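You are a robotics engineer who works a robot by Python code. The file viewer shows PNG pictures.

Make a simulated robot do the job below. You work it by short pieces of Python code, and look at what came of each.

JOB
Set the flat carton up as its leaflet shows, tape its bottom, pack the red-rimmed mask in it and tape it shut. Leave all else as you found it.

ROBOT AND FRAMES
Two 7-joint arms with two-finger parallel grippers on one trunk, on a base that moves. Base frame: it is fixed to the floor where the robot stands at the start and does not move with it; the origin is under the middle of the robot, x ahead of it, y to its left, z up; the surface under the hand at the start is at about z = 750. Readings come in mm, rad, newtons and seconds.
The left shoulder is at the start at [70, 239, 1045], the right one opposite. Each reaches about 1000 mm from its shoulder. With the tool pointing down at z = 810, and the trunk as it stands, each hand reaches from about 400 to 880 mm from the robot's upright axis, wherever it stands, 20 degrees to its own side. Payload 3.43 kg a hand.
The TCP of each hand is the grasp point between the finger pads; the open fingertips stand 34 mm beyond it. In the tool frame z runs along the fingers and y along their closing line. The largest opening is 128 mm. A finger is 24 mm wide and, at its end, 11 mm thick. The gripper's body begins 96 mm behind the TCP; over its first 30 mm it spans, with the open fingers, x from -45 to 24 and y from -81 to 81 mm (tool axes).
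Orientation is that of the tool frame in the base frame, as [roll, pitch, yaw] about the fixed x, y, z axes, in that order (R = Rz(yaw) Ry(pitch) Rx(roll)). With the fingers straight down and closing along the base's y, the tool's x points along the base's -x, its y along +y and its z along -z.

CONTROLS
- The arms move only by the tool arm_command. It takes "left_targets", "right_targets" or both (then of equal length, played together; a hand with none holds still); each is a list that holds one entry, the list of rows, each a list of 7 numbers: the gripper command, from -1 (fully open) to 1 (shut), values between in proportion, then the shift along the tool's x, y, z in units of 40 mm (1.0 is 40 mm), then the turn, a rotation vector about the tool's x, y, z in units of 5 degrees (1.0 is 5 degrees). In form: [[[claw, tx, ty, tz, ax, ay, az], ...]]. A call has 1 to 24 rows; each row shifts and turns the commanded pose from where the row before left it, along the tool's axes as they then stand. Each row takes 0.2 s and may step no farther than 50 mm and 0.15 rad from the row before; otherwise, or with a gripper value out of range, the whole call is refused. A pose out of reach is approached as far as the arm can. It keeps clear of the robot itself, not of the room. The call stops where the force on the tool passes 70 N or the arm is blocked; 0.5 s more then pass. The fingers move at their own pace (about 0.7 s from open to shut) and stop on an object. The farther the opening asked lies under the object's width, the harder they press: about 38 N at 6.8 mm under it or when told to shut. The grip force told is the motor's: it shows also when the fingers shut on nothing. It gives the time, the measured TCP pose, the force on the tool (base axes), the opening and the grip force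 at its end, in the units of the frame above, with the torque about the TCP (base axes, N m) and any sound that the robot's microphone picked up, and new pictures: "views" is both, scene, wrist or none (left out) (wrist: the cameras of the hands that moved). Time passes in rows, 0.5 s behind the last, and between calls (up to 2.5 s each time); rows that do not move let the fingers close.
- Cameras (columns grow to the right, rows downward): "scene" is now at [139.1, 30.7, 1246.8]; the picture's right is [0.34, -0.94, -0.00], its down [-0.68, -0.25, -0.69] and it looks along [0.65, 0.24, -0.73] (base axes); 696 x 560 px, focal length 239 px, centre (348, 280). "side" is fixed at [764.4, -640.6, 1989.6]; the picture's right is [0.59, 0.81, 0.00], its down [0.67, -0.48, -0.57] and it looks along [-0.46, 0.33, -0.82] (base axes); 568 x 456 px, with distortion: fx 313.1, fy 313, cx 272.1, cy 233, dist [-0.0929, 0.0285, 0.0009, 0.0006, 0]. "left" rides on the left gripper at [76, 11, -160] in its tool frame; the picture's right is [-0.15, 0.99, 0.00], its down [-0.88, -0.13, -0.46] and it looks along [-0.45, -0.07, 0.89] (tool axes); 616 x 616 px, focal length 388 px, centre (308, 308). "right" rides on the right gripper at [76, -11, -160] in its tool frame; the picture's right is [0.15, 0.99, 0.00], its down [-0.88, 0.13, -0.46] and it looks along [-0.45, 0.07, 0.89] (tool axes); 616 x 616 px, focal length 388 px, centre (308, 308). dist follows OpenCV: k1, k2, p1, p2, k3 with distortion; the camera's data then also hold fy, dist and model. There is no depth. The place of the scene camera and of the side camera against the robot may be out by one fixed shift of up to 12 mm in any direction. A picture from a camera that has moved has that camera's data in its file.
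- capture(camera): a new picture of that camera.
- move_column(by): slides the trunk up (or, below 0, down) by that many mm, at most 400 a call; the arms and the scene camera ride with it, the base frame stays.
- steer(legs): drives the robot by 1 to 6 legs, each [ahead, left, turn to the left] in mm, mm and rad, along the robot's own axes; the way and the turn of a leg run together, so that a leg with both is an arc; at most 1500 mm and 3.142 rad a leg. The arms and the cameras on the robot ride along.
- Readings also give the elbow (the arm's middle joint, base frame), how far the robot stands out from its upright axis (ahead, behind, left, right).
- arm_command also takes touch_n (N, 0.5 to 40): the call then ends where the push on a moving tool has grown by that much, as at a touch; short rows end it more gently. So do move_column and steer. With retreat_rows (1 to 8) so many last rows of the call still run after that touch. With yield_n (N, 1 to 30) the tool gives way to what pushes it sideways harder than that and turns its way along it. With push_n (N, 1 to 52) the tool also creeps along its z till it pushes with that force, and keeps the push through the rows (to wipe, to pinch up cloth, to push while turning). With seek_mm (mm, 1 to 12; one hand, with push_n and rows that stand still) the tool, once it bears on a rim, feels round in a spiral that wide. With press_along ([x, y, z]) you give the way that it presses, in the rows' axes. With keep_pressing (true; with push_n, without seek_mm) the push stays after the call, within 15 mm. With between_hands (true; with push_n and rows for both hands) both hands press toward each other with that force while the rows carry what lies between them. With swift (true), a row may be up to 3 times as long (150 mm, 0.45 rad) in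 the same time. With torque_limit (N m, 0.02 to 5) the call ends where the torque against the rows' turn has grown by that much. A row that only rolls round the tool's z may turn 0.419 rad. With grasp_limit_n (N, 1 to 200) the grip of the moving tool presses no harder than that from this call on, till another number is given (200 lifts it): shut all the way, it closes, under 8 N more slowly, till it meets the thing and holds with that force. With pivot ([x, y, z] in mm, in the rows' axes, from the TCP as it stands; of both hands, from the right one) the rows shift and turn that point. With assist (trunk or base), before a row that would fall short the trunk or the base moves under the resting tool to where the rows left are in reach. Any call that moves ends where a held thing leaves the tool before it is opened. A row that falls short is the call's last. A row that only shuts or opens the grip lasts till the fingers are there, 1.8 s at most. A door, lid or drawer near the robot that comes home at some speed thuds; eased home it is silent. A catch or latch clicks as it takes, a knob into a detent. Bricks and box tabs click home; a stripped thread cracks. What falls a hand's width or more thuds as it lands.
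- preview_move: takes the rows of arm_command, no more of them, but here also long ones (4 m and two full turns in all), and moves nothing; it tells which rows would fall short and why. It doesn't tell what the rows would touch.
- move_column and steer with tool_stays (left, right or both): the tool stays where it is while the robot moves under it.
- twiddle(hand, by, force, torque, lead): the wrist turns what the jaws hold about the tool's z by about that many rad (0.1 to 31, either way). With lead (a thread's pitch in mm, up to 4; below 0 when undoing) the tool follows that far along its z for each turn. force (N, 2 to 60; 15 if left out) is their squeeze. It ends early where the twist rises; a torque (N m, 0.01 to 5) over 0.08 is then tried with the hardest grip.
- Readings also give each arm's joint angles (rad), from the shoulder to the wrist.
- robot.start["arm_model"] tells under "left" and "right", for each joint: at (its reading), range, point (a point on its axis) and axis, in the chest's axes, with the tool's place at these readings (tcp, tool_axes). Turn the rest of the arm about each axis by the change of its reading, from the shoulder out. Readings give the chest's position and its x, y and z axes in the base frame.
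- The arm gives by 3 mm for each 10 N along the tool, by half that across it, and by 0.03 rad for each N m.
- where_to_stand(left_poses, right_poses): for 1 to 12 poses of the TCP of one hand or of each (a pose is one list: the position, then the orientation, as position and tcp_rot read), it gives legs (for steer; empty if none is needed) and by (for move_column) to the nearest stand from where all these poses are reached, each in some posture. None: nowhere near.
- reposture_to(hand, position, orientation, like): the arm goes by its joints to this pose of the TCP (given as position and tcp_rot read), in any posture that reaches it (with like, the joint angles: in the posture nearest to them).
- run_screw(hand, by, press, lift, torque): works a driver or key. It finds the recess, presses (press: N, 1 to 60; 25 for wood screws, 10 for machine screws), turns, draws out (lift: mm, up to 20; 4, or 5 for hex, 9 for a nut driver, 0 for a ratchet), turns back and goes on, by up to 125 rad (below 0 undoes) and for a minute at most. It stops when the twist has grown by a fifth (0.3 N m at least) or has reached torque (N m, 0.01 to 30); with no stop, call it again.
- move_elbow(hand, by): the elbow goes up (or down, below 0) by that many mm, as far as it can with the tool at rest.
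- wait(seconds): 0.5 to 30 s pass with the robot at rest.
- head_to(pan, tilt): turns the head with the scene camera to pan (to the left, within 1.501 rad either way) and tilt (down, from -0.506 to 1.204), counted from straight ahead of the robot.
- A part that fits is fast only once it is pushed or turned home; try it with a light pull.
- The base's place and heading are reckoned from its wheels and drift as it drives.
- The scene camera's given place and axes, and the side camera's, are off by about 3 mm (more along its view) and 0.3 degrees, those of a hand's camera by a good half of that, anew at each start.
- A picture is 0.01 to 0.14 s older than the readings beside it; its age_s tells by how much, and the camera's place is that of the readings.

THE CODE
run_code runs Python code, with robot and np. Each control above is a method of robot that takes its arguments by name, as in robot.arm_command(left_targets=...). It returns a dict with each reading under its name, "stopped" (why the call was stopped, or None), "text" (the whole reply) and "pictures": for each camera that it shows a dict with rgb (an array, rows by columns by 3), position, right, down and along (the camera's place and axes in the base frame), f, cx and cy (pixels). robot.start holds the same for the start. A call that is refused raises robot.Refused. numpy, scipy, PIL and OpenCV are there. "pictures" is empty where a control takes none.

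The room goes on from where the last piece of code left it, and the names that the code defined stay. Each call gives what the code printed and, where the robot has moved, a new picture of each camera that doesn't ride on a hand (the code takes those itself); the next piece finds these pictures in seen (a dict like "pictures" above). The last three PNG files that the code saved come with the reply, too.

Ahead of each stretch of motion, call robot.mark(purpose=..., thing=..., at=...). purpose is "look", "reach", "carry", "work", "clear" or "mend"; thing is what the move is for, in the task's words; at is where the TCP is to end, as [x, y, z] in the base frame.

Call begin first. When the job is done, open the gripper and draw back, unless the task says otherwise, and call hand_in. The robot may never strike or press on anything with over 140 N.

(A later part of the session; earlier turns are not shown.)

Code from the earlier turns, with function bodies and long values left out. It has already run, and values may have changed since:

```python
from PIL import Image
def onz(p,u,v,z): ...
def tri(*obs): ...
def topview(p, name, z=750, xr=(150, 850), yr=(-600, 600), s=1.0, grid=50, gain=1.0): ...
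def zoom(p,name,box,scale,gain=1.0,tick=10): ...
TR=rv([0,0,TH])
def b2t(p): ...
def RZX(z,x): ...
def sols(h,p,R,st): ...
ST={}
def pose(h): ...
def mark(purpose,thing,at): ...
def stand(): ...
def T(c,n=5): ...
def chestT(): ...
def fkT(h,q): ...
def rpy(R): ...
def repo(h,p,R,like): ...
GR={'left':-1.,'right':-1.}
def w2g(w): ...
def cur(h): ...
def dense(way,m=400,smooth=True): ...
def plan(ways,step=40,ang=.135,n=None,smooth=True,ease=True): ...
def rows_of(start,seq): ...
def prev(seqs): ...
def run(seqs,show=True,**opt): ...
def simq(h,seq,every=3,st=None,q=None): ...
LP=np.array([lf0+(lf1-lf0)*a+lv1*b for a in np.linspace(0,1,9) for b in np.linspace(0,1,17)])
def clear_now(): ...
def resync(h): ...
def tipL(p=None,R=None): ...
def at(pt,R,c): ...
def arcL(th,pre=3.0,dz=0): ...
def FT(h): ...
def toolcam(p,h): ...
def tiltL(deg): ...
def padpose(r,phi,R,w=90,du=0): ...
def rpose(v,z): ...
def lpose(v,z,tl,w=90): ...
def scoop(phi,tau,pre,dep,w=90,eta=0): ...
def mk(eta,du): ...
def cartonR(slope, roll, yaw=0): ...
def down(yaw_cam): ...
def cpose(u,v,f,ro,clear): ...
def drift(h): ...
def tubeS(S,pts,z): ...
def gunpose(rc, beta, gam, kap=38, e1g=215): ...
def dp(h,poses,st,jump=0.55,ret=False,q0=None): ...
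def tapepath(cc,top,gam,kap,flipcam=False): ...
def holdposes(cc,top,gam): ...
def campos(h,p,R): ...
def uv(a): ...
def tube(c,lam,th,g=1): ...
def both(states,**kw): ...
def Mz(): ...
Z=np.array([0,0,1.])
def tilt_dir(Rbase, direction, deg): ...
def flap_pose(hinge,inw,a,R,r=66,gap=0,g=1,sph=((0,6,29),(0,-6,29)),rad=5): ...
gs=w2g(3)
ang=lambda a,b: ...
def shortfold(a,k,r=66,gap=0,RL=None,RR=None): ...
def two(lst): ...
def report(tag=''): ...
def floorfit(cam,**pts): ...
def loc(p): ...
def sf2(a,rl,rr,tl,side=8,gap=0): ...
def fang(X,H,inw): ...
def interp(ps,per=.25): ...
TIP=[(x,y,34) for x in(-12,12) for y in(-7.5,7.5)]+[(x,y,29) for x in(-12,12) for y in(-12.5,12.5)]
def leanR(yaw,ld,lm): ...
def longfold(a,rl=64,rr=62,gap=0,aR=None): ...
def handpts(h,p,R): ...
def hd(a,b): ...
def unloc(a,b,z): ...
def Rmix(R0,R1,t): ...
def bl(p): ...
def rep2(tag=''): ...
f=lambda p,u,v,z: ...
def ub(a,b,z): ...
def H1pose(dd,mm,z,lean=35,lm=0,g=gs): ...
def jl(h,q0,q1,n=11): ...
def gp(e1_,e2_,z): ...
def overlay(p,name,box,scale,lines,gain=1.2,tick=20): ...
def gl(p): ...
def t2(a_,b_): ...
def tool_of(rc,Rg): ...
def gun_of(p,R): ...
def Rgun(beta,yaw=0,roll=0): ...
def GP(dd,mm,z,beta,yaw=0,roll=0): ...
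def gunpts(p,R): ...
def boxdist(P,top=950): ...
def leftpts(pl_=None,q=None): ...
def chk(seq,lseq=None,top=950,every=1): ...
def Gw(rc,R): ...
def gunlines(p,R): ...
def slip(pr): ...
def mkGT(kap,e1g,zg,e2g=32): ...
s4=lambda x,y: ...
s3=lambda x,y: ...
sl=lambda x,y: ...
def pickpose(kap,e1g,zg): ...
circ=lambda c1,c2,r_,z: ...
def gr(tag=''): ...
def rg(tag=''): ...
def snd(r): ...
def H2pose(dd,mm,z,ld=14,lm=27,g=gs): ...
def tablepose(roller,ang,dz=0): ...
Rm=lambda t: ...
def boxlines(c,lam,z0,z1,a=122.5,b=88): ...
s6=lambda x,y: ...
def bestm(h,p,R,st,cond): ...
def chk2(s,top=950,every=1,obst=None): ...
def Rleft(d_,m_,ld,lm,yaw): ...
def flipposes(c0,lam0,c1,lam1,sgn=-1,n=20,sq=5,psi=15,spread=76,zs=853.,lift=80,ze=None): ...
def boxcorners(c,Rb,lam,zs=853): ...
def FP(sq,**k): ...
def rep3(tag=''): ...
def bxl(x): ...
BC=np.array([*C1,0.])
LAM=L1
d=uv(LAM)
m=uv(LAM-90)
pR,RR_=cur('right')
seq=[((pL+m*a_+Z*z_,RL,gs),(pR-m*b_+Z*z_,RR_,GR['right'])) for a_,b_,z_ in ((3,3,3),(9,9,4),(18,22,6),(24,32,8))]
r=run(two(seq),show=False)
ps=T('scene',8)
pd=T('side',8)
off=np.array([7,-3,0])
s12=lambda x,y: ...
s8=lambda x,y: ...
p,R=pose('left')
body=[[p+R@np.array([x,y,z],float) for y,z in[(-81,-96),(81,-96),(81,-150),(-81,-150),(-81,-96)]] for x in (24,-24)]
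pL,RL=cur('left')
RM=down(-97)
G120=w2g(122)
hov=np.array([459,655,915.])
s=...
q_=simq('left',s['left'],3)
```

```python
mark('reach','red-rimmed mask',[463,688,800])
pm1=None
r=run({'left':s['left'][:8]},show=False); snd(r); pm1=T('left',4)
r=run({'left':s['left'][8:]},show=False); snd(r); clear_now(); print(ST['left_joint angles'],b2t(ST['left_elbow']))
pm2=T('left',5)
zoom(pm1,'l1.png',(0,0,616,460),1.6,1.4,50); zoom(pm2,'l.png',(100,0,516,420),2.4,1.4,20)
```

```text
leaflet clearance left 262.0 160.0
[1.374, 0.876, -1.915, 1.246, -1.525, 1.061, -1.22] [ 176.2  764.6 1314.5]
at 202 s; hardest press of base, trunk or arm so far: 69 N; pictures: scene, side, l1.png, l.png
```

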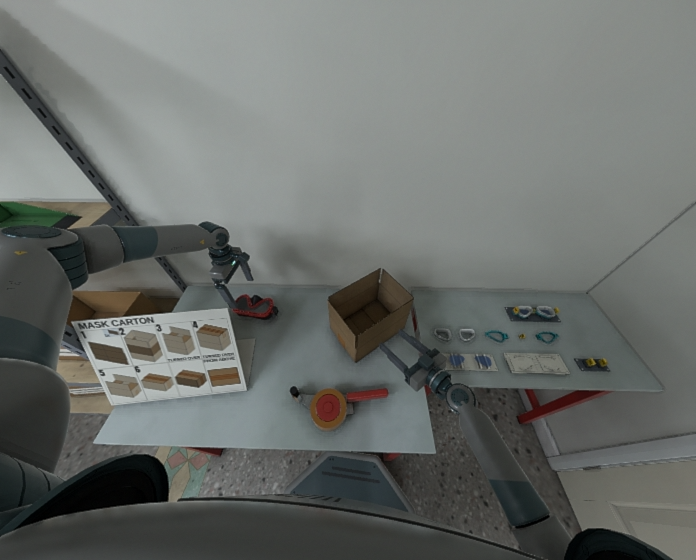

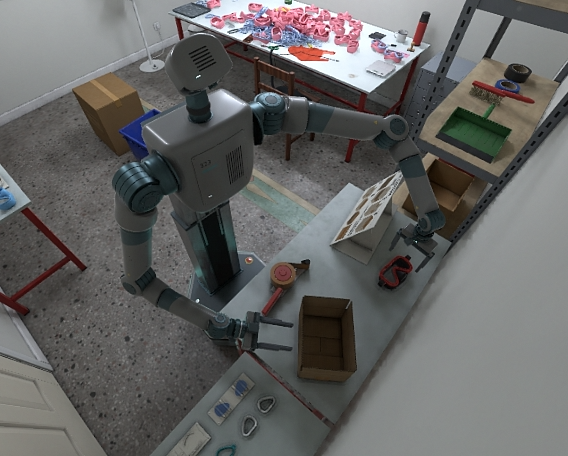

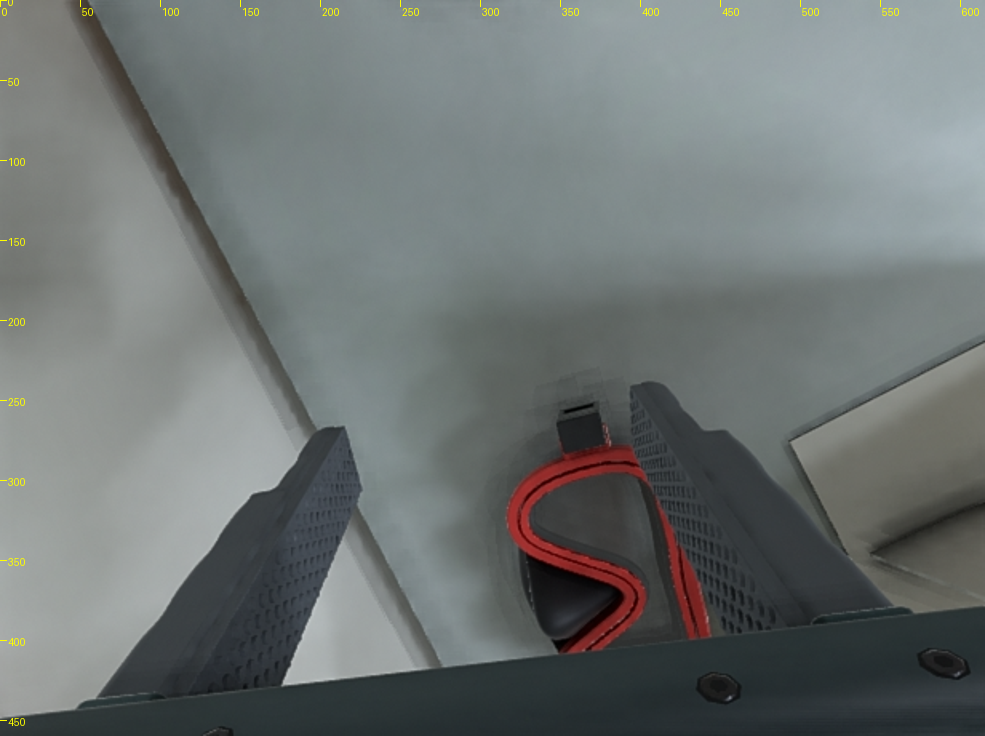

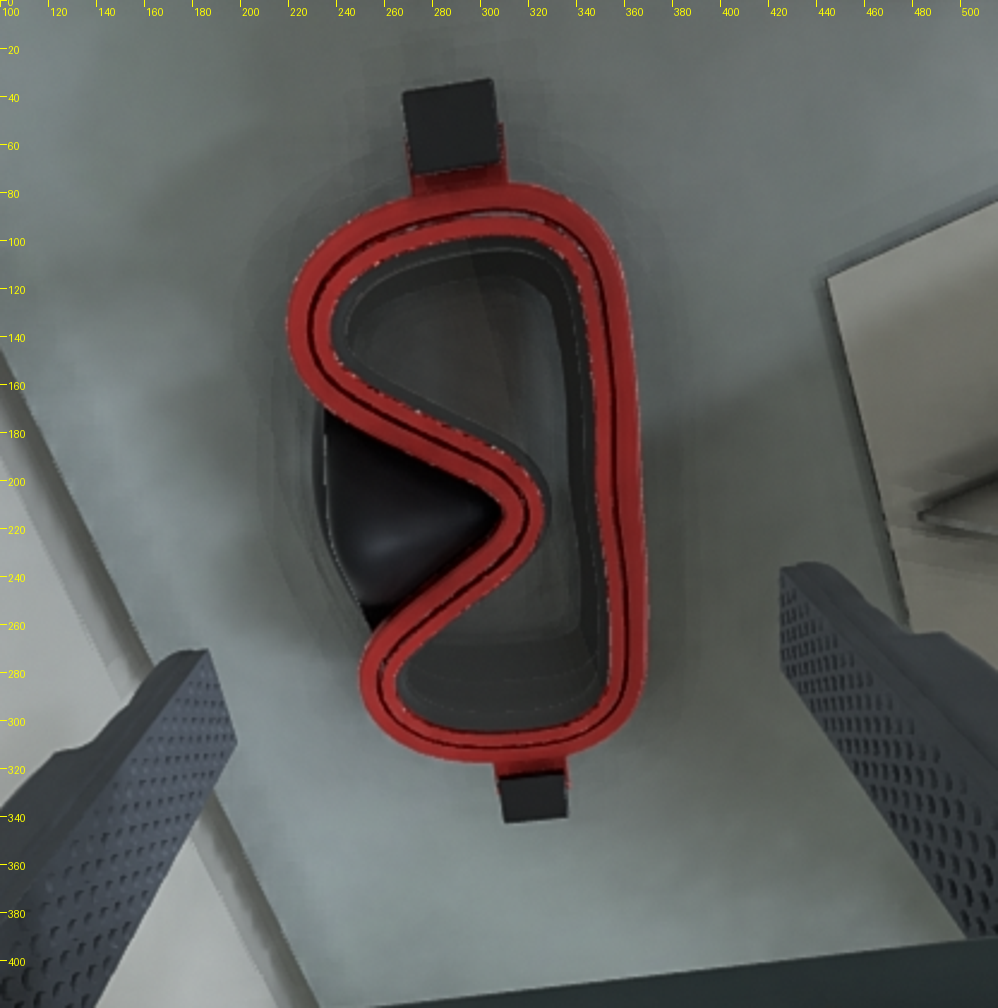

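```python
a1=lambda x,y:(x/1.6,y/1.6); a2=lambda x,y:(100+x/2.4,y/2.4)
for nm,q1,q2 in [('notch groove',(637,597),(527,510)),('nose inner tip',(621,598),(500,513)),('lobe R groove',(522,516),(311,330)),('buckle outer corner a',(557,418),(402,93)),('buckle outer corner b',(600,411),(492,79)),('buckle inner a',(565,456),(413,175)),('nose tip',(553,620),(380,540))]:
    X,e_=tri((pm1,*a1(*q1)),(pm2,*a2(*q2))); print(nm,np.round(X,1),np.round(e_,1))
for nm,q2 in [('lobe R out',(287,325)),('lobe L out',(359,682)),('brow R',(632,330)),('brow mid',(644,510)),('brow L',(648,650)),('end R',(460,188)),('end L',(525,763)),('buckle L a',(504,823)),('buckle L b',(568,817)),('buckle R a',(402,93)),('buckle R b',(492,79))]:
    print(nm,np.round(onz(pm2,*a2(*q2),800),1))
pd=T('side',8); zoom(pd,'s2.png',(365,240,425,300),15,1.6,10)
```

```text
notch groove [445.3 640.5 821.8] [0. 0.]
nose inner tip [453.1 639.8 818.9] [0.3 0.3]
lobe R groove [487.4 583.2 805.7] [1.1 1.1]
buckle outer corner a [448.5 541.  811. ] [0.4 0.4]
buckle outer corner b [427.7 545.  816.7] [0.4 0.4]
buckle inner a [450.8 558.3 820.2] [0.2 0.2]
nose tip [487.1 635.8 827.4] [2.1 2.1]
lobe R out [495.4 580.  800. ]
lobe L out [511.6 683.7 800. ]
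brow R [406.3 606.3 800. ]
brow mid [413.  654.7 800. ]
brow L [420.7 698.  800. ]
end R [441.4 562.1 800. ]
end L [468.2 726.3 800. ]
buckle L a [481.2 746.9 800. ]
buckle L b [459.4 750.6 800. ]
buckle R a [449.3 539.1 800. ]
buckle R b [427.4 542.4 800. ]
at 202 s; hardest press of base, trunk or arm so far: 69 N; pictures: s2.png
```

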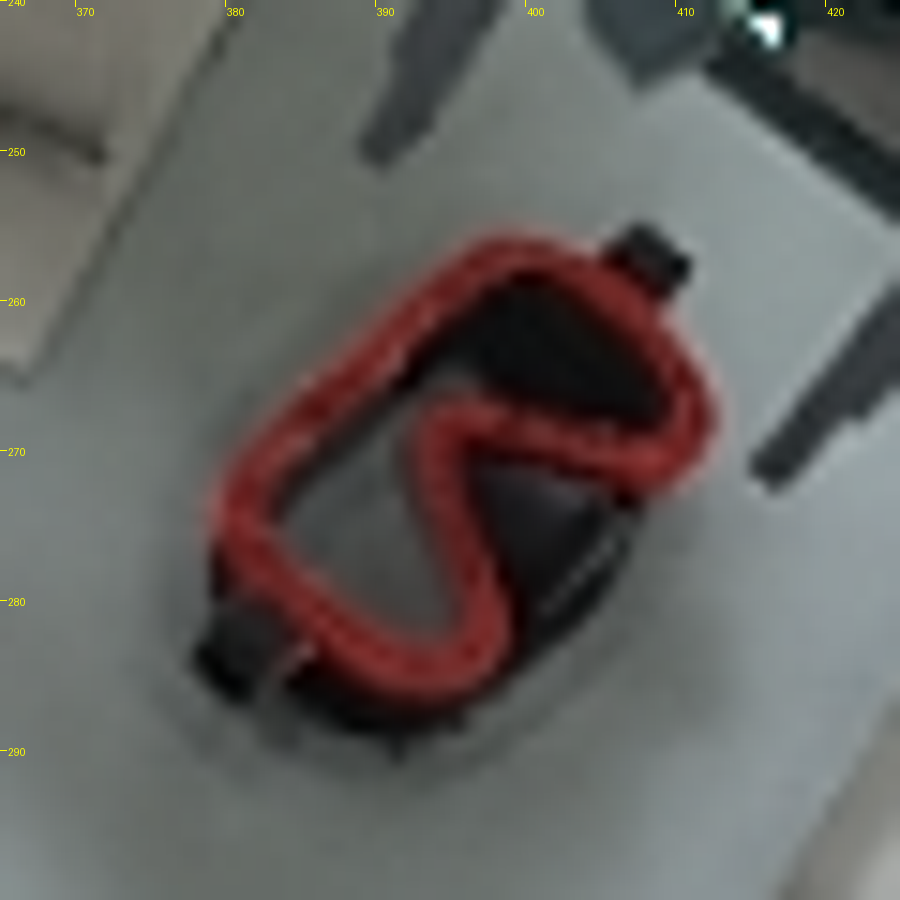

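```python
a3=lambda x,y:(365+x/15,240+y/15)
ps=T('scene',8); psc=dict(ps); psc['position']=np.array(ps['position'])+off
for nm,q2,q3,q4 in [('notch',(527,510),(435,425),(445,390)),('lobe R',(311,330),(470,660),(645,290)),('lobe L',(379,682),(690,445),(362,252)),('brow R corner',(585,240),(235,520),(610,480)),('brow L corner',(620,715),(510,255),(245,425)),('buckle R',(455,127),(245,645),(730,415)),('buckle L',(533,797),(655,255),(190,335))]:
    X,e_=tri((pm2,*a2(*q2)),(pd,*a3(*q3))); X2,e2_=tri((pm2,*a2(*q2)),(psc,*s12(*q4))); print(nm,np.round(X,1),np.round(e_,1),'| scene',np.round(X2,1),np.round(e2_,1))
topview(pm2,'l.png',815,(380,540),(510,780),4,20,1.5)
```

```text
notch [444.9 644.8 801.9] [1.1 1.1] | scene [446.8 644.7 795.3] [1.8 1.8]
lobe R [488.5 582.9 804.7] [0.3 0.3] | scene [488.9 584.3 798.3] [1.7 1.7]
lobe L [503.8 682.3 809.2] [0.6 0.6] | scene [507.8 690.2 789.6] [1. 1.]
brow R corner [414.  582.  797.9] [0.6 0.6] | scene [413.7 580.9 794.6] [1.3 1.3]
brow L corner [433.1 728.  778.7] [0.5 0.5] | scene [434.7 713.7 792.6] [6.8 6.8]
buckle R [437.9 549.1 798.3] [1. 1.] | scene [439.6 547.6 794.5] [1.2 1.2]
buckle L [467.2 733.1 810.7] [0.7 0.7] | scene [469.9 740.3 792.6] [3.1 3.1]
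at 202 s; hardest press of base, trunk or arm so far: 69 N; pictures: l.png
```

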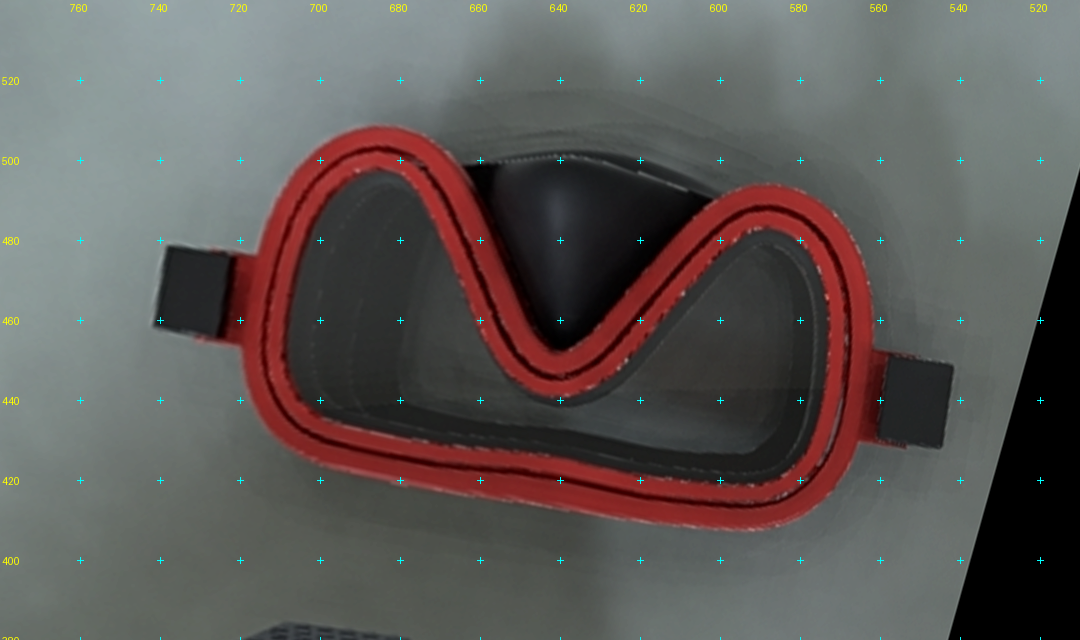

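```python
ML=uv(81.5); MW=uv(81.5-90)
apex=onz(pm2,*a2(359,682),802); browp=onz(pm2,*a2(648,650),802); eR=onz(pm2,*a2(460,188),802); eL=onz(pm2,*a2(525,763),802)
wid=(apex-browp)@MW; MC=(eR+eL)/2; MC=MC+MW*(((apex+browp)/2-MC)@MW); print('width',wid,'centre',MC,'len',(eL-eR)@ML,'apex along',(apex-MC)@ML)
RM=down(81.5-180); pg=MC+ML*43; pg[2]=806; G112=w2g(113)
s=plan({'left':[(pg+Z*50,RM,w2g(116)),(pg,RM,G112)]},step=30)
q_=simq('left',s['left'],10); prev(s)
mark('reach','red-rimmed mask',pg)
r=run(s); clear_now()
pl=T('left',3); zoom(pl,'l.png',(0,0,616,460),1.6,1.4,50)
```

```text
width 91.43194042040494 centre [458.9 643.1 802. ] len 165.10585669494077 apex along 47.060049129765424
   0 [461. 664. 904.] [1.33, 0.87, -1.86, 1.18, -1.54, 1.07, -1.27] m0.70 E [ 179.  758. 1301.] W [ 461.  664. 1140.] cl152 
   4 [465. 686. 806.] [1.11, 0.75, -1.75, 0.86, -1.51, 0.98, -1.5] m0.82 E [ 185.  717. 1228.] W [ 465.  686. 1042.] cl79 
rows 5 | every row is in reach
t 204.0 stopped: None
  left [462.8 686.2 805.2] z [-0.0, 0.0, -1.0] x [-0.15, -0.99, -0.0] F [-0.2  0.8  0.7] T [-0.03, 0.04, -0.01] w 113.0 g 0.0 
     q [1.16, 0.74, -1.88, 0.88, -1.43, 0.92, -1.48] E [ 190.  721. 1242.]
  right [274.9  92.2 858. ] z [0.77, 0.58, -0.26] x [-0.2, -0.15, -0.97] F [0.6 0.3 0.3] T [0.01, -0.0, -0.01] w 75.4 g 0.1 
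     q [-0.16, 0.36, -0.34, 1.75, 1.4, -0.38, -1.18] E [-232. -130.  983.]
   left joints allow a turn about the tool's z of: [1.396, -4.538] | hardest press of base, trunk or arm so far: 69 N | stops so far: 1
   err left [-2.5  0.5 -0.8] [0.002, 0.002, 0.001]
leaflet clearance left 193.0 83.0
at 204 s; hardest press of base, trunk or arm so far: 69 N; pictures: scene, side, l.png
```

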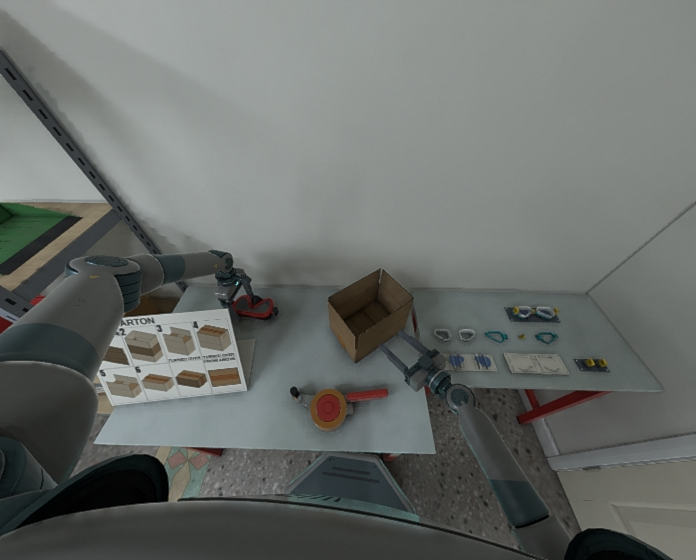

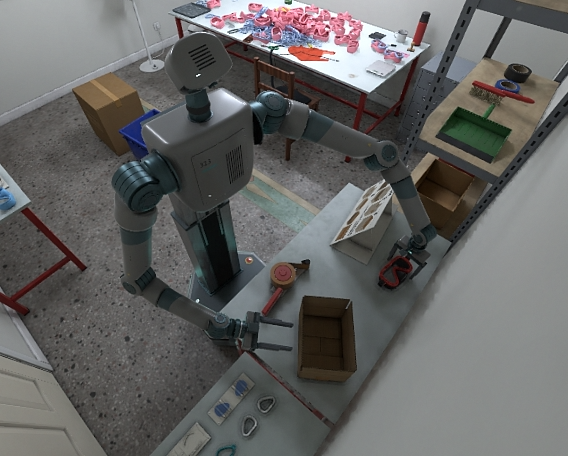

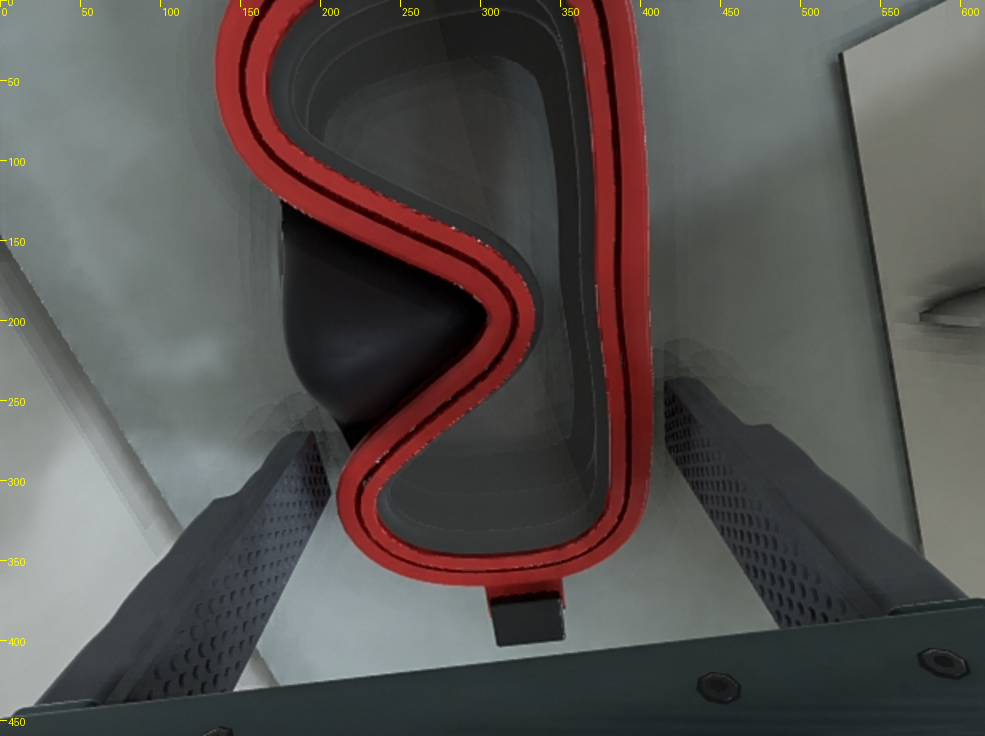

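```python
p,R=pose('left')
for nm,q1,q2 in [('notch',(516,312),(527,510)),('buckle L a',(498,646),(504,823)),('buckle L b',(565,639),(568,817)),('lobe L',(358,495),(379,682)),('nose tip in',(487,318),(500,513))]:
    X,e_=tri((pl,*a1(*q1)),(pm2,*a2(*q2))); print(nm,np.round(X,1),np.round(e_,1),'tool',np.round(R.T@(X-p),1))
for z in (802,810): print(z,'apex',np.round(R.T@(onz(pl,*a1(337,497),z)-p),1),'brow',np.round(R.T@(onz(pl,*a1(651,450),z)-p),1))
```

```text
notch [446.1 650.7 777.3] [0.6 0.6] tool [37.6 11.2 27.9]
buckle L a [477.4 735.5 819.7] [0.8 0.8] tool [-50.9  -7.2 -14.4]
buckle L b [457.2 738.  820.8] [0.6 0.6] tool [-50.4  13.2 -15.4]
lobe L [506.9 687.  794.6] [0.4 0.4] tool [ -7.3 -43.6  10.5]
nose tip in [457.  657.1 740.8] [0.3 0.3] tool [29.8  1.3 64.4]
802 apex [ -3.2 -47.7   3.1] brow [-1.5 44.8  3.3]
810 apex [  0.6 -44.8  -4.9] brow [ 2.2 43.1 -4.7]
at 204 s; hardest press of base, trunk or arm so far: 69 N; pictures: none, as the robot has not moved
```

```python
pg2=pg+MW*0.5
r=run({'left':[(pg2,RM,1.0)]*2},show=False,grasp_limit_n=24); print(ST['left_gripper_width'],ST['left_finger_force'],FT('left'))
PM3=T('left',3); MGRIP=(pose('left')[0].copy(),pose('left')[1].copy())
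mark('carry','red-rimmed mask',ub(43,0,815))
r=run({'left':[(pg2+Z*z_,RM,1.0) for z_ in (4,12,24,36)]},show=False); snd(r); print(ST['left_gripper_width'],ST['left_finger_force'],FT('left'),np.round(np.array(ST['left_torque'])@TR,2).tolist())
pl=T('left',3)
im=np.concatenate([np.asarray(PM3['rgb'],float)[:440,110:470],np.asarray(pl['rgb'],float)[:440,110:470]],1); Image.fromarray(np.clip(im*1.3,0,255).astype(np.uint8)).resize((1224,748)).save('slip.png')
ps=T('scene',6); zoom(ps,'s1.png',(205,255,295,335),10,1.4,10)
```

```text
88.9 22.5 [-1.2 -0.8  0.8]
88.9 22.2 [-0.1 -0.4 -1.3] [0.07, -0.03, -0.03]
at 207 s; hardest press of base, trunk or arm so far: 69 N; pictures: scene, side, slip.png, s1.png
```

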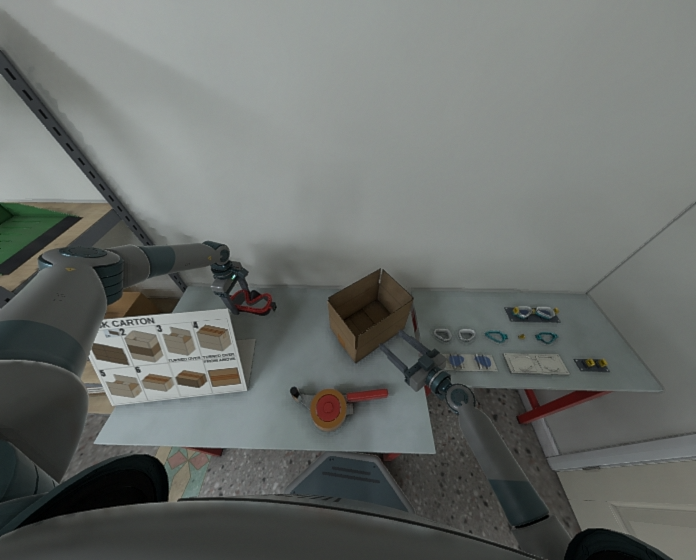

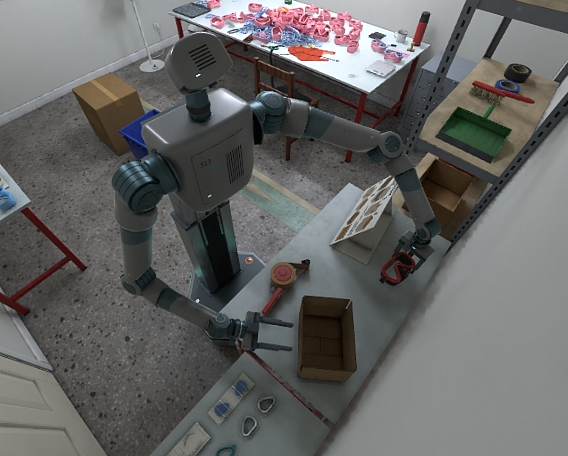

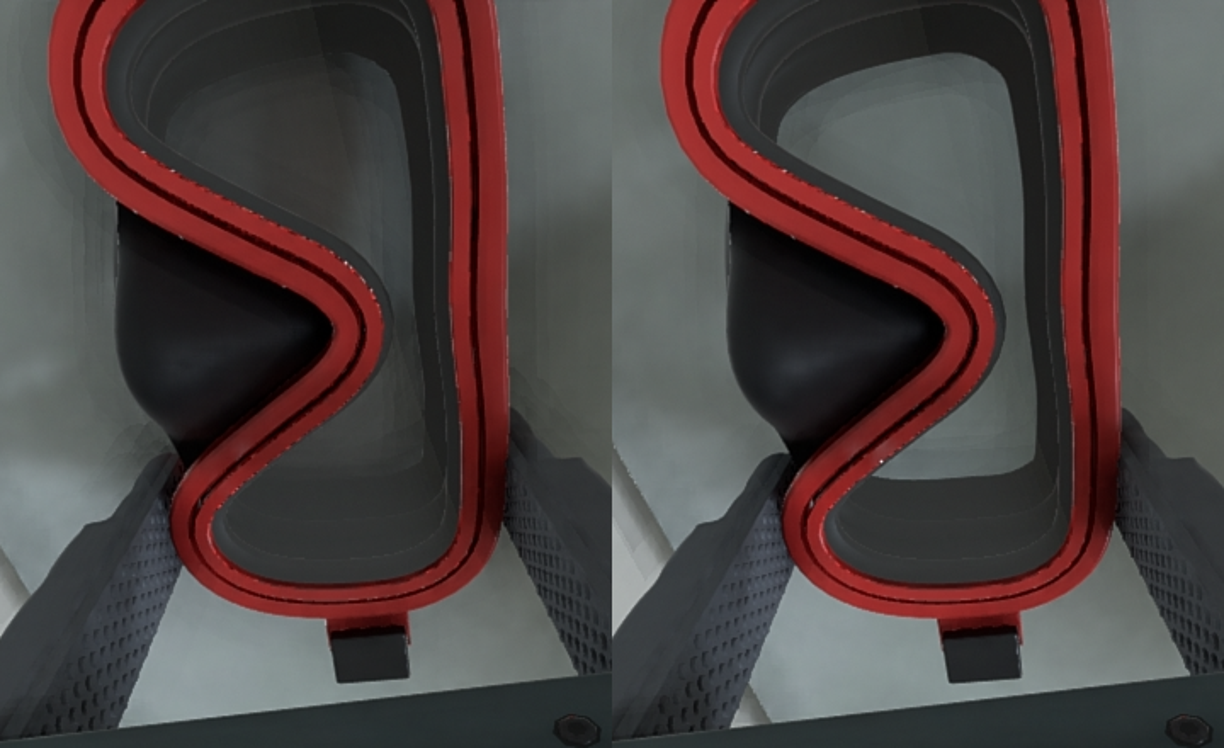

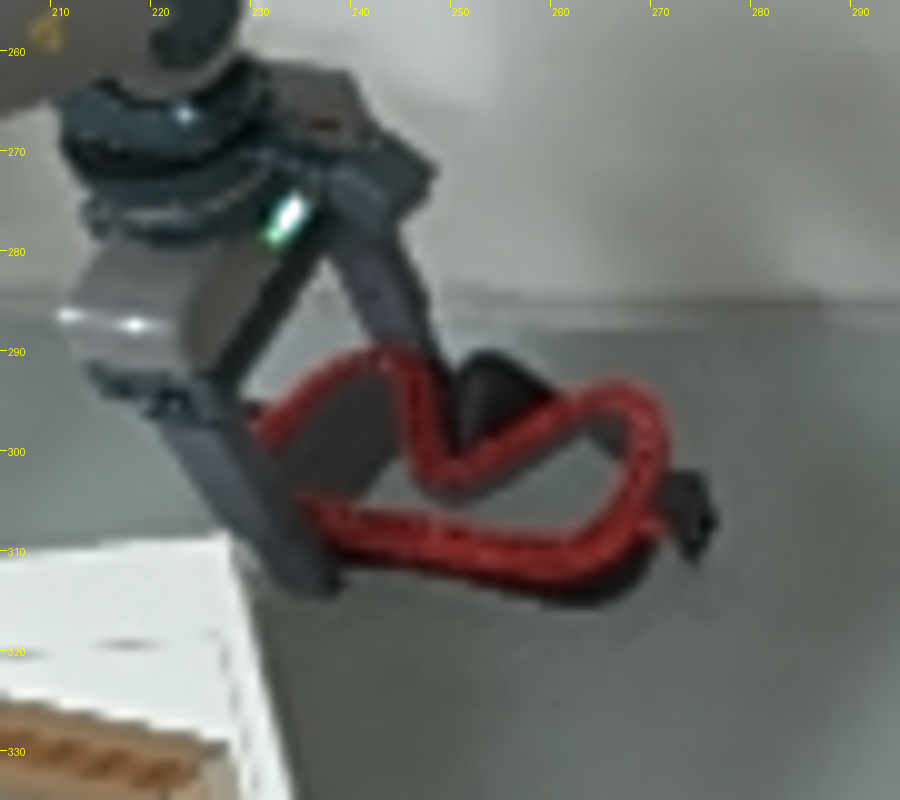

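```python
RB_=down(LAM-180)
MP=np.array([(43.5+a_,b_,c_) for a_,b_ in [(-104,-20),(-104,20),(104,-20),(104,20),(-80,-46),(-80,46),(80,46),(80,-46),(0,46),(0,-46)] for c_ in(-25,55)],float)
pL,RL=cur('left'); hv=ub(45,0,1022)
s=plan({'left':[(np.array([462,620,930.]),Rmix(RL,RB_,.12),1.0),(np.array([430,430,1030.]),Rmix(RL,RB_,.6),1.0),(ub(50,25,1032),Rmix(RL,RB_,.97),1.0),(hv,RB_,1.0)]},step=36)
for x in s['left'][::2]:
    Lp=handpts('left',*x[:2]); Mp=x[0]+MP@x[1].T; print(np.round(x[0]),'box %.0f umax %.0f leaf %.0f'%(boxdist(Mp),max(Lp[:,0].max(),Mp[:,0].max()),np.linalg.norm(np.r_[Lp,Mp][:,None]-LP[None],axis=-1).min()))
q_=simq('left',s['left'],5); simq('left',[(ub(45,0,812),RB_,1)],1,q=q_); prev(s)
r=run(s); snd(r)
pl=T('left',4); zoom(pl,'l.png',(0,0,616,460),1.7,1.5,50)
pd=T('side',6); zoom(pd,'s2.png',(280,250,400,395),6.5,1.5,10)
```

```text
[466. 677. 857.] box 203 umax 552 leaf 94
[463. 636. 914.] box 163 umax 547 leaf 86
[458. 584. 959.] box 115 umax 540 leaf 96
[449. 527. 999.] box 72 umax 532 leaf 118
[ 437.  464. 1025.] box 33 umax 521 leaf 147
[ 424.  396. 1031.] box 26 umax 513 leaf 191
[ 412.  327. 1032.] box 27 umax 510 leaf 248
[ 394.  260. 1032.] box 27 umax 501 leaf 304
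[ 368.  218. 1022.] box 17 umax 479 leaf 339
   0 [466. 677. 857.] [1.26, 0.8, -1.92, 1.02, -1.45, 0.98, -1.38] m0.65 E [ 189.  736. 1279.] W [ 466.  677. 1093.] cl122 
   5 [454. 556. 980.] [1.59, 0.78, -2.1, 1.44, -1.48, 1.07, -0.76] m0.47 E [ 212.  729. 1377.] W [ 454.  556. 1216.] cl215 
   10 [ 424.  396. 1031.] [1.7, 0.56, -2.11, 1.61, -1.47, 1.1, -0.11] m0.46 E [ 256.  648. 1417.] W [ 424.  396. 1267.] cl294 
   15 [ 379.  229. 1030.] [1.67, 0.25, -2.07, 1.58, -1.46, 1.1, 0.43] m0.50 E [ 288.  518. 1414.] W [ 379.  229. 1266.] cl355 
   16 [ 368.  218. 1022.] [1.66, 0.23, -2.07, 1.59, -1.48, 1.09, 0.48] m0.50 E [ 289.  509. 1410.] W [ 368.  218. 1258.] cl355 
   0 [368. 218. 812.] [1.32, 0.12, -2.18, 1.23, -1.63, 0.9, 0.39] m0.39 E [ 271.  463. 1260.] W [ 368.  218. 1048.] cl234 
rows 17 | every row is in reach
t 212.0 stopped: None
  left [ 368.2  220.2 1021.7] z [-0.01, -0.01, -1.0] x [0.6, -0.8, 0.0] F [-0.4 -0.  -1.3] T [0.04, 0.03, 0.02] w 88.9 g 22.5 
     q [1.56, 0.28, -1.9, 1.61, -1.59, 1.24, 0.5] E [ 286.  533. 1372.]
  right [274.6  91.6 857.2] z [0.77, 0.58, -0.25] x [-0.2, -0.15, -0.97] F [-0.5  0.  -0.6] T [-0.01, -0.01, 0.0] w 75.4 g 0.1 
     q [-0.16, 0.36, -0.34, 1.76, 1.38, -0.39, -1.16] E [-230. -131.  980.]
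   left joints allow a turn about the tool's z of: [3.491, -2.443] | hardest press of base, trunk or arm so far: 69 N | stops so far: 1
   err left [ 0.3  2.3 -0.3] [-0.005, 0.005, -0.005]
at 212 s; hardest press of base, trunk or arm so far: 69 N; pictures: scene, side, l.png, s2.png
```

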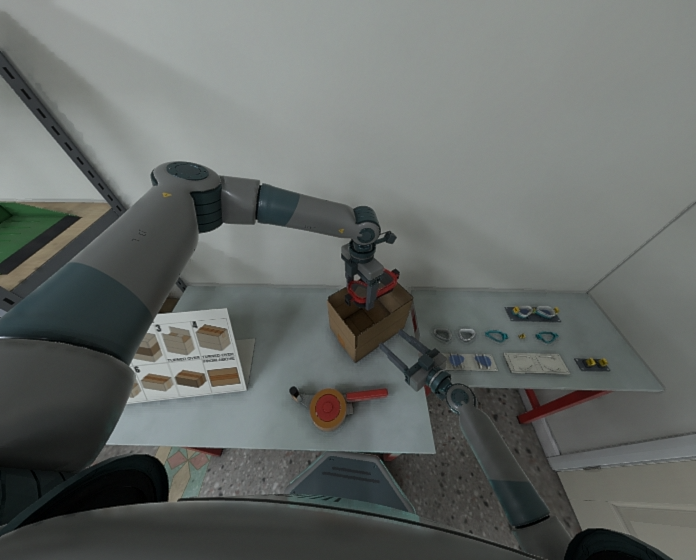

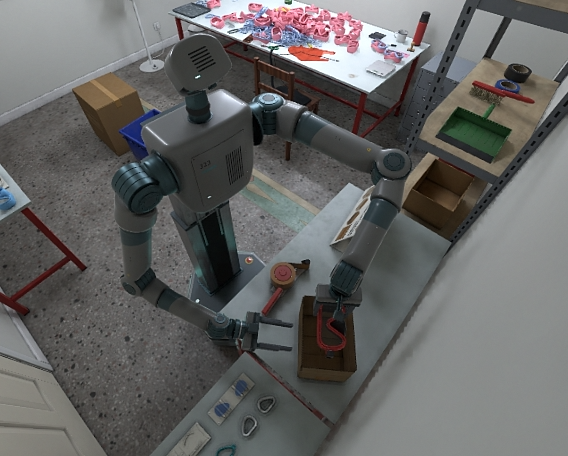

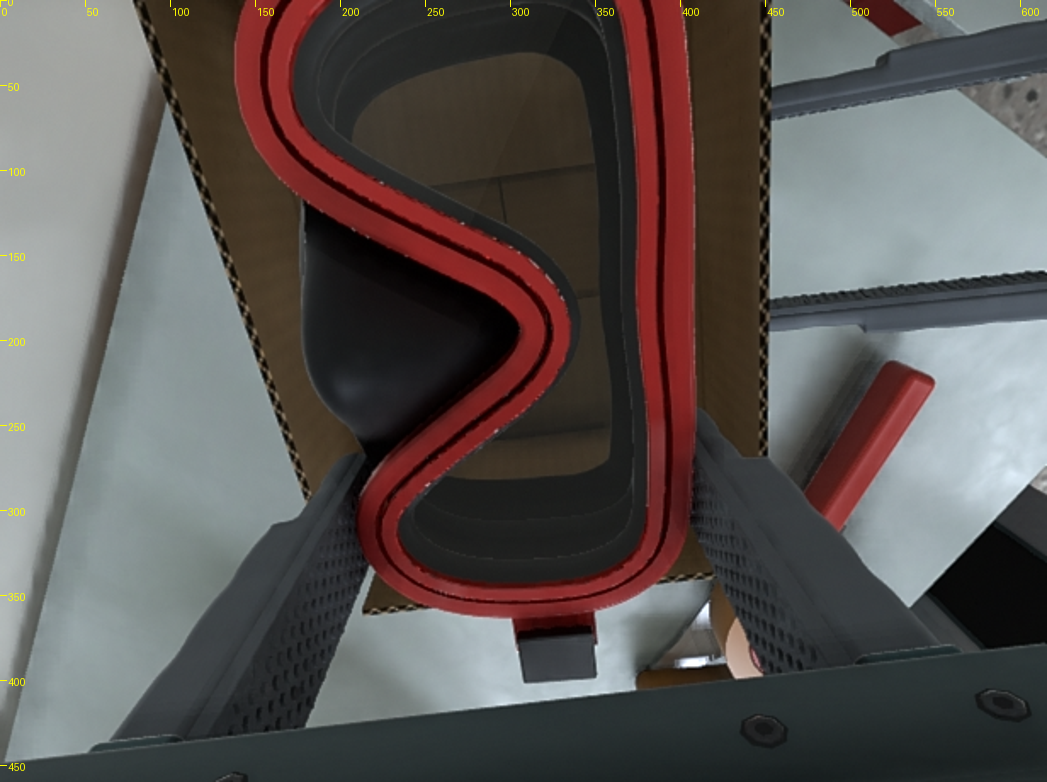

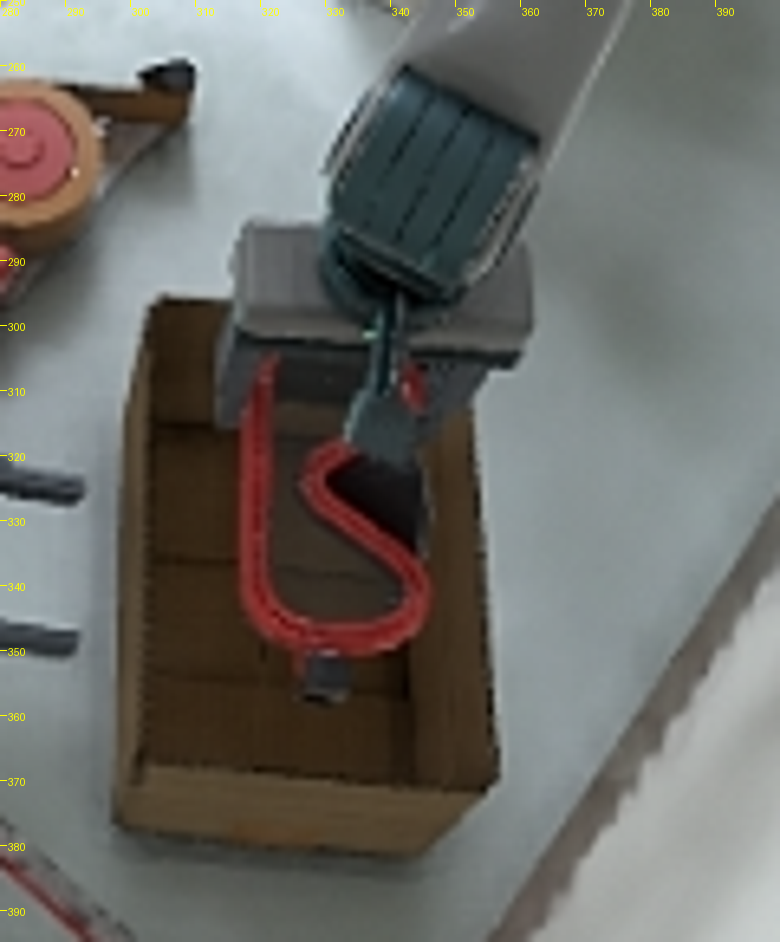

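```python
s_=1.7
print('far flap',[bl(onz(pl,x/s_,y/s_,948)).tolist() for x,y in [(139,0),(225,262),(308,495)]])
print('near flap',[bl(onz(pl,x/s_,y/s_,948)).tolist() for x,y in [(765,5),(765,250),(763,455)]])
print('end flap',[bl(onz(pl,x/s_,y/s_,944.5)).tolist() for x,y in [(363,611),(710,576)]])
print('floor: short tips',bl(onz(pl,499/s_,178/s_,760)),bl(onz(pl,595/s_,168/s_,760)),bl(onz(pl,588/s_,297/s_,760)),'seam',bl(onz(pl,506/s_,222/s_,754)))
s65=lambda x,y:(280+x/6.5,250+y/6.5)
for nm,q_,z in [('end -d near',(140,768),944.5),('end -d far',(487,790),944.5),('end +d near',(160,297),944.5),('far flap -d',(498,783),948),('near flap -d',(132,785),948)]: print(nm,bl(onz(pd,*s65(*q_),z)))
print('buckle far',bl(onz(pd,*s65(327,700),1020)),'tcp',bl(pose('left')[0]))
```

```text
far flap [[-91.8, 90.2, 948.0], [-22.3, 90.6, 948.0], [63.2, 88.6, 948.0]]
near flap [[-64.5, -84.2, 948.0], [0.7, -85.2, 948.0], [73.3, -85.5, 948.0]]
end flap [[121.2, 83.0, 944.5], [126.4, -65.4, 944.5]]
floor: short tips [-35.7   2.2 760. ] [-32.6 -52.  760. ] [ 35.8 -40.7 760. ] seam [-12.6   2.1 754. ]
end -d near [-122.8  -85.7  944.5]
end -d far [-122.9   83.3  944.5]
end +d near [125.8 -80.3 944.5]
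far flap -d [-120.1   88.1  948. ]
near flap -d [-131.6  -89.7  948. ]
buckle far [-102.4   -6.1 1020. ] tcp [  46.7    1.6 1021.7]
at 212 s; hardest press of base, trunk or arm so far: 69 N; pictures: none, as the robot has not moved
```

```python
BC=BC+d*1.2+m*2.3; LAM=127.4; d=uv(LAM); m=uv(LAM-90); RB_=down(LAM-180)
s=plan({'left':[(ub(43.5,0,985),RB_,1.0),(ub(43.5,0,828),RB_,1.0)]},step=30)
r=run(s,show=False); snd(r); print(FT('left'),bl(pose('left')[0]))
r=run({'left':[(ub(43.5,0,z_),RB_,1.0) for z_ in (822,817,813,810,807)]},show=False,touch_n=3); snd(r); print(FT('left'),bl(pose('left')[0]),np.round(np.array(ST['left_torque'])@TR,2).tolist())
pl=T('left',3); zoom(pl,'l.png',(0,0,616,460),1.5,2,50)
```

```text
[ 0.6 -0.  -1.1] [ 45.9  -2.3 828.1]
   >> stopped in row 5 (left hand): the force on the tool changed by as much as was asked; the commanded pose now lies on the row's line, as far along as the tool got stopped in row 5 (left hand): the force on the tool changed by as much as was asked; the commanded pose now lies on the row's line, as far along as the tool got
[ 0.9 -0.4  0.3] [ 45.4   0.3 812.1] [-0.01, 0.0, -0.02]
at 216 s; hardest press of base, trunk or arm so far: 69 N; pictures: scene, side, l.png
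```

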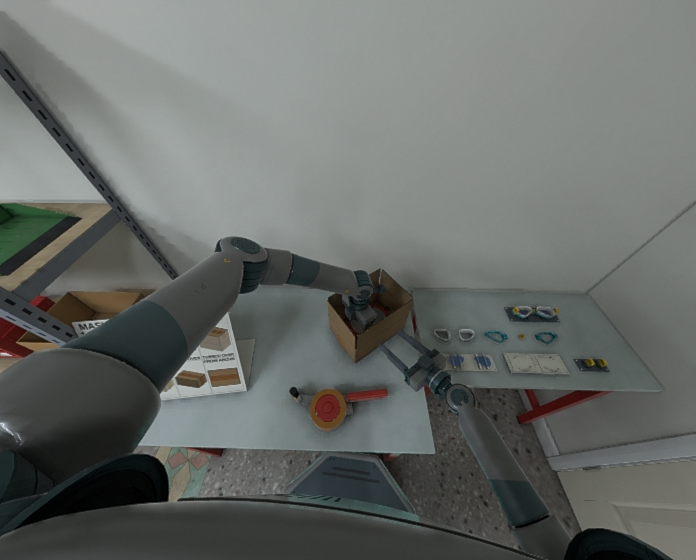

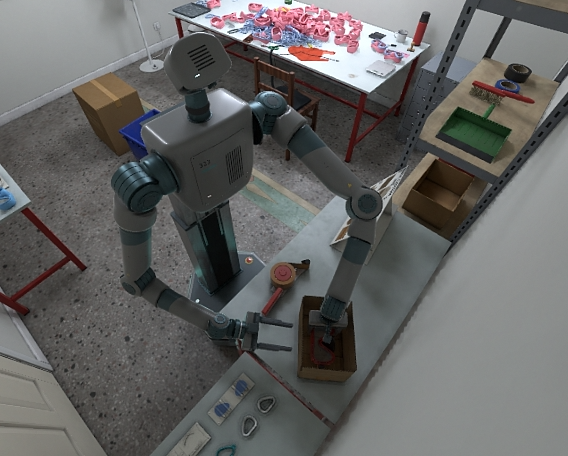

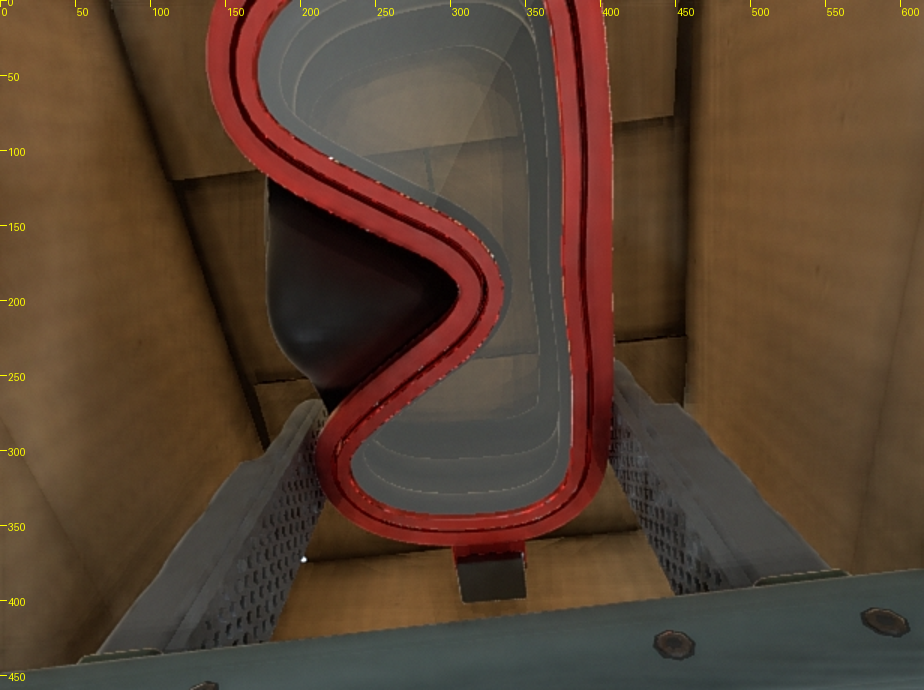

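```python
ZS=860.;ZL=863.5
RH1=RZX(-Z-d*np.tan(np.radians(32)),-d)
RRs=leanR(LAM-270,-10,-4)
MS=-18
def sf3(a,rl=66,rr=66,gap=0):
    return (flap_pose(ub(120.5,MS,ZS),-d,a,RH1,rl,gap,gs,TIP,0),flap_pose(ub(-119.5,MS,ZS),d,a,RRs,rr,gap,gs,TIP,0))
for a_ in (0,30,60,90,105,120): x=sf3(a_); print(a_,bl(x[0][0]),bl(x[1][0]),hd(*x))
resync('left'); pL,RL=cur('left'); pR,RR_=cur('right'); G106=w2g(107)
eL,eR=sf3(-2,gap=9)
s=plan({'left':[(pL+Z*95,RL,G106),(ub(55,-3,992),Rmix(RL,RH1,.15),w2g(80)),(ub(135,-12,1008),Rmix(RL,RH1,.75),w2g(20)),(eL[0]+Z*30+d*6,RH1,gs),eL],
        'right':[(pR+Z*60-d*45-m*4,Rmix(RR_,RRs,.25),w2g(55)),(ub(-135,-125,985),Rmix(RR_,RRs,.7),w2g(20)),(eR[0]+Z*28-d*9-m*25,RRs,gs),eR]},step=34,ang=.125)
chk2(s,top=948,every=2); prev(s); ql=simq('left',s['left'],4); qr=simq('right',s['right'],4)
fold=[sf3(a_) for a_ in (0,30,60,90,120)]
simq('left',[x[0] for x in fold],1,q=ql); simq('right',[x[1] for x in fold],1,q=qr)
```

```text
0 [151.7 -18.  952.7] [-139.9  -20.2  956.9] 228
30 [113.6 -18.  949.3] [-101.9  -20.2  953.8] 153
60 [ 83.  -18.  924.8] [-72.1 -20.2 931.4] 93
90 [ 71.2 -18.  898.2] [-59.  -20.2 898.5] 71
105 [ 70.  -18.  882.7] [-58.8 -20.2 882.8] 69
120 [ 72.7 -18.  866.5] [-62.6 -20.2 867. ] 75
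0 L [369. 221. 827.] box -73 umax 449 leaf 327 | R [278.  84. 869.] box 34 gun 91 zmin 816 | hands 69
2 L [369. 221. 885.] box -73 umax 449 leaf 326 | R [297.  56. 913.] box 37 gun 166 zmin 886 | hands 99
4 L [367. 222. 944.] box -34 umax 445 leaf 324 | R [324.  28. 950.] box 34 gun 221 zmin 920 | hands 116
6 L [357. 229. 995.] box 16 umax 430 leaf 314 | R [359.   5. 980.] box 28 gun 268 zmin 947 | hands 119
8 L [ 322.  267. 1007.] box 26 umax 381 leaf 255 | R [401.   4. 985.] box 15 gun 299 zmin 951 | hands 166
10 L [283. 304. 994.] box 30 umax 332 leaf 194 | R [452.  26. 984.] box 19 gun 330 zmin 951 | hands 253
12 L [283. 303. 952.] box 14 umax 329 leaf 175 | R [472.  52. 956.] box 8 gun 327 zmin 923 | hands 250
rows 13 | every row is in reach
   0 [369. 221. 827.] [1.26, 0.18, -2.01, 1.26, -1.74, 1.02, 0.38] m0.56 E [ 265.  487. 1243.] W [ 370.  221. 1063.] cl208 
   4 [367. 222. 944.] [1.44, 0.27, -1.96, 1.53, -1.69, 1.12, 0.49] m0.61 E [ 283.  524. 1321.] W [ 365.  228. 1180.] cl266 
   8 [ 322.  267. 1007.] [1.52, 0.55, -1.97, 2.01, -2.05, 0.97, 0.81] m0.50 E [ 259.  641. 1356.] W [ 276.  327. 1230.] cl265 
   12 [283. 303. 952.] [1.33, 0.73, -2.02, 2.16, -2.61, 0.83, 1.04] m0.26 E [ 211.  710. 1291.] W [ 207.  402. 1152.] cl185 
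   0 [278.  84. 869.] [-0.15, 0.34, -0.29, 1.8, 1.19, -0.5, -0.97] m0.71 E [-228. -126.  980.] W [100. -52. 943.] cl613 
   4 [324.  28. 950.] [0.15, 0.4, -0.23, 1.98, 0.8, -1.28, -0.33] m0.53 E [-108. -165. 1000.] W [ 200.  -86. 1116.] cl661 
   8 [401.   4. 985.] [0.61, 0.35, -0.39, 1.62, 0.8, -1.77, -0.24] m0.24 E [  62. -154. 1073.] W [ 361.  -68. 1206.] cl248 
   12 [472.  52. 956.] [0.89, 0.14, -0.54, 1.04, 0.7, -1.78, -0.32] m0.23 E [ 159.  -72. 1142.] W [ 484.   10. 1188.] cl317 
   0 [290. 294. 953.] [1.34, 0.7, -2.02, 2.14, -2.59, 0.83, 1.04] m0.27 E [ 218.  701. 1294.] W [ 214.  393. 1153.] cl187 
   1 [313. 264. 949.] [1.36, 0.62, -2.02, 2.05, -2.54, 0.8, 1.04] m0.32 E [ 237.  668. 1296.] W [ 237.  363. 1149.] cl193 
   2 [331. 239. 925.] [1.33, 0.54, -2.03, 1.93, -2.54, 0.76, 1.04] m0.33 E [ 247.  638. 1282.] W [ 255.  339. 1125.] cl185 
   3 [339. 230. 898.] [1.29, 0.5, -2.03, 1.85, -2.56, 0.72, 1.04] m0.31 E [ 247.  623. 1265.] W [ 263.  329. 1098.] cl173 
   4 [338. 231. 867.] [1.24, 0.49, -2.04, 1.79, -2.61, 0.68, 1.05] m0.26 E [ 242.  618. 1244.] W [ 262.  330. 1067.] cl153 
   0 [465.  61. 957.] [0.87, 0.14, -0.55, 1.08, 0.71, -1.79, -0.29] m0.21 E [ 155.  -71. 1136.] W [ 477.   19. 1189.] cl311 
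   1 [442.  91. 954.] [0.82, 0.13, -0.58, 1.19, 0.71, -1.82, -0.2] m0.18 E [ 143.  -65. 1119.] W [ 454.   49. 1186.] cl294 
   2 [424. 115. 931.] [0.77, 0.12, -0.61, 1.23, 0.7, -1.8, -0.16] m0.21 E [ 130.  -57. 1102.] W [ 436.   72. 1163.] cl277 
   3 [416. 125. 899.] [0.74, 0.11, -0.63, 1.2, 0.68, -1.74, -0.17] m0.27 E [ 120.  -50. 1090.] W [ 428.   83. 1130.] cl265 
   4 [418. 122. 867.] [0.73, 0.1, -0.64, 1.12, 0.66, -1.66, -0.21] m0.35 E [ 116.  -46. 1086.] W [ 430.   80. 1099.] cl261
at 216 s; hardest press of base, trunk or arm so far: 69 N; pictures: scene, side
```

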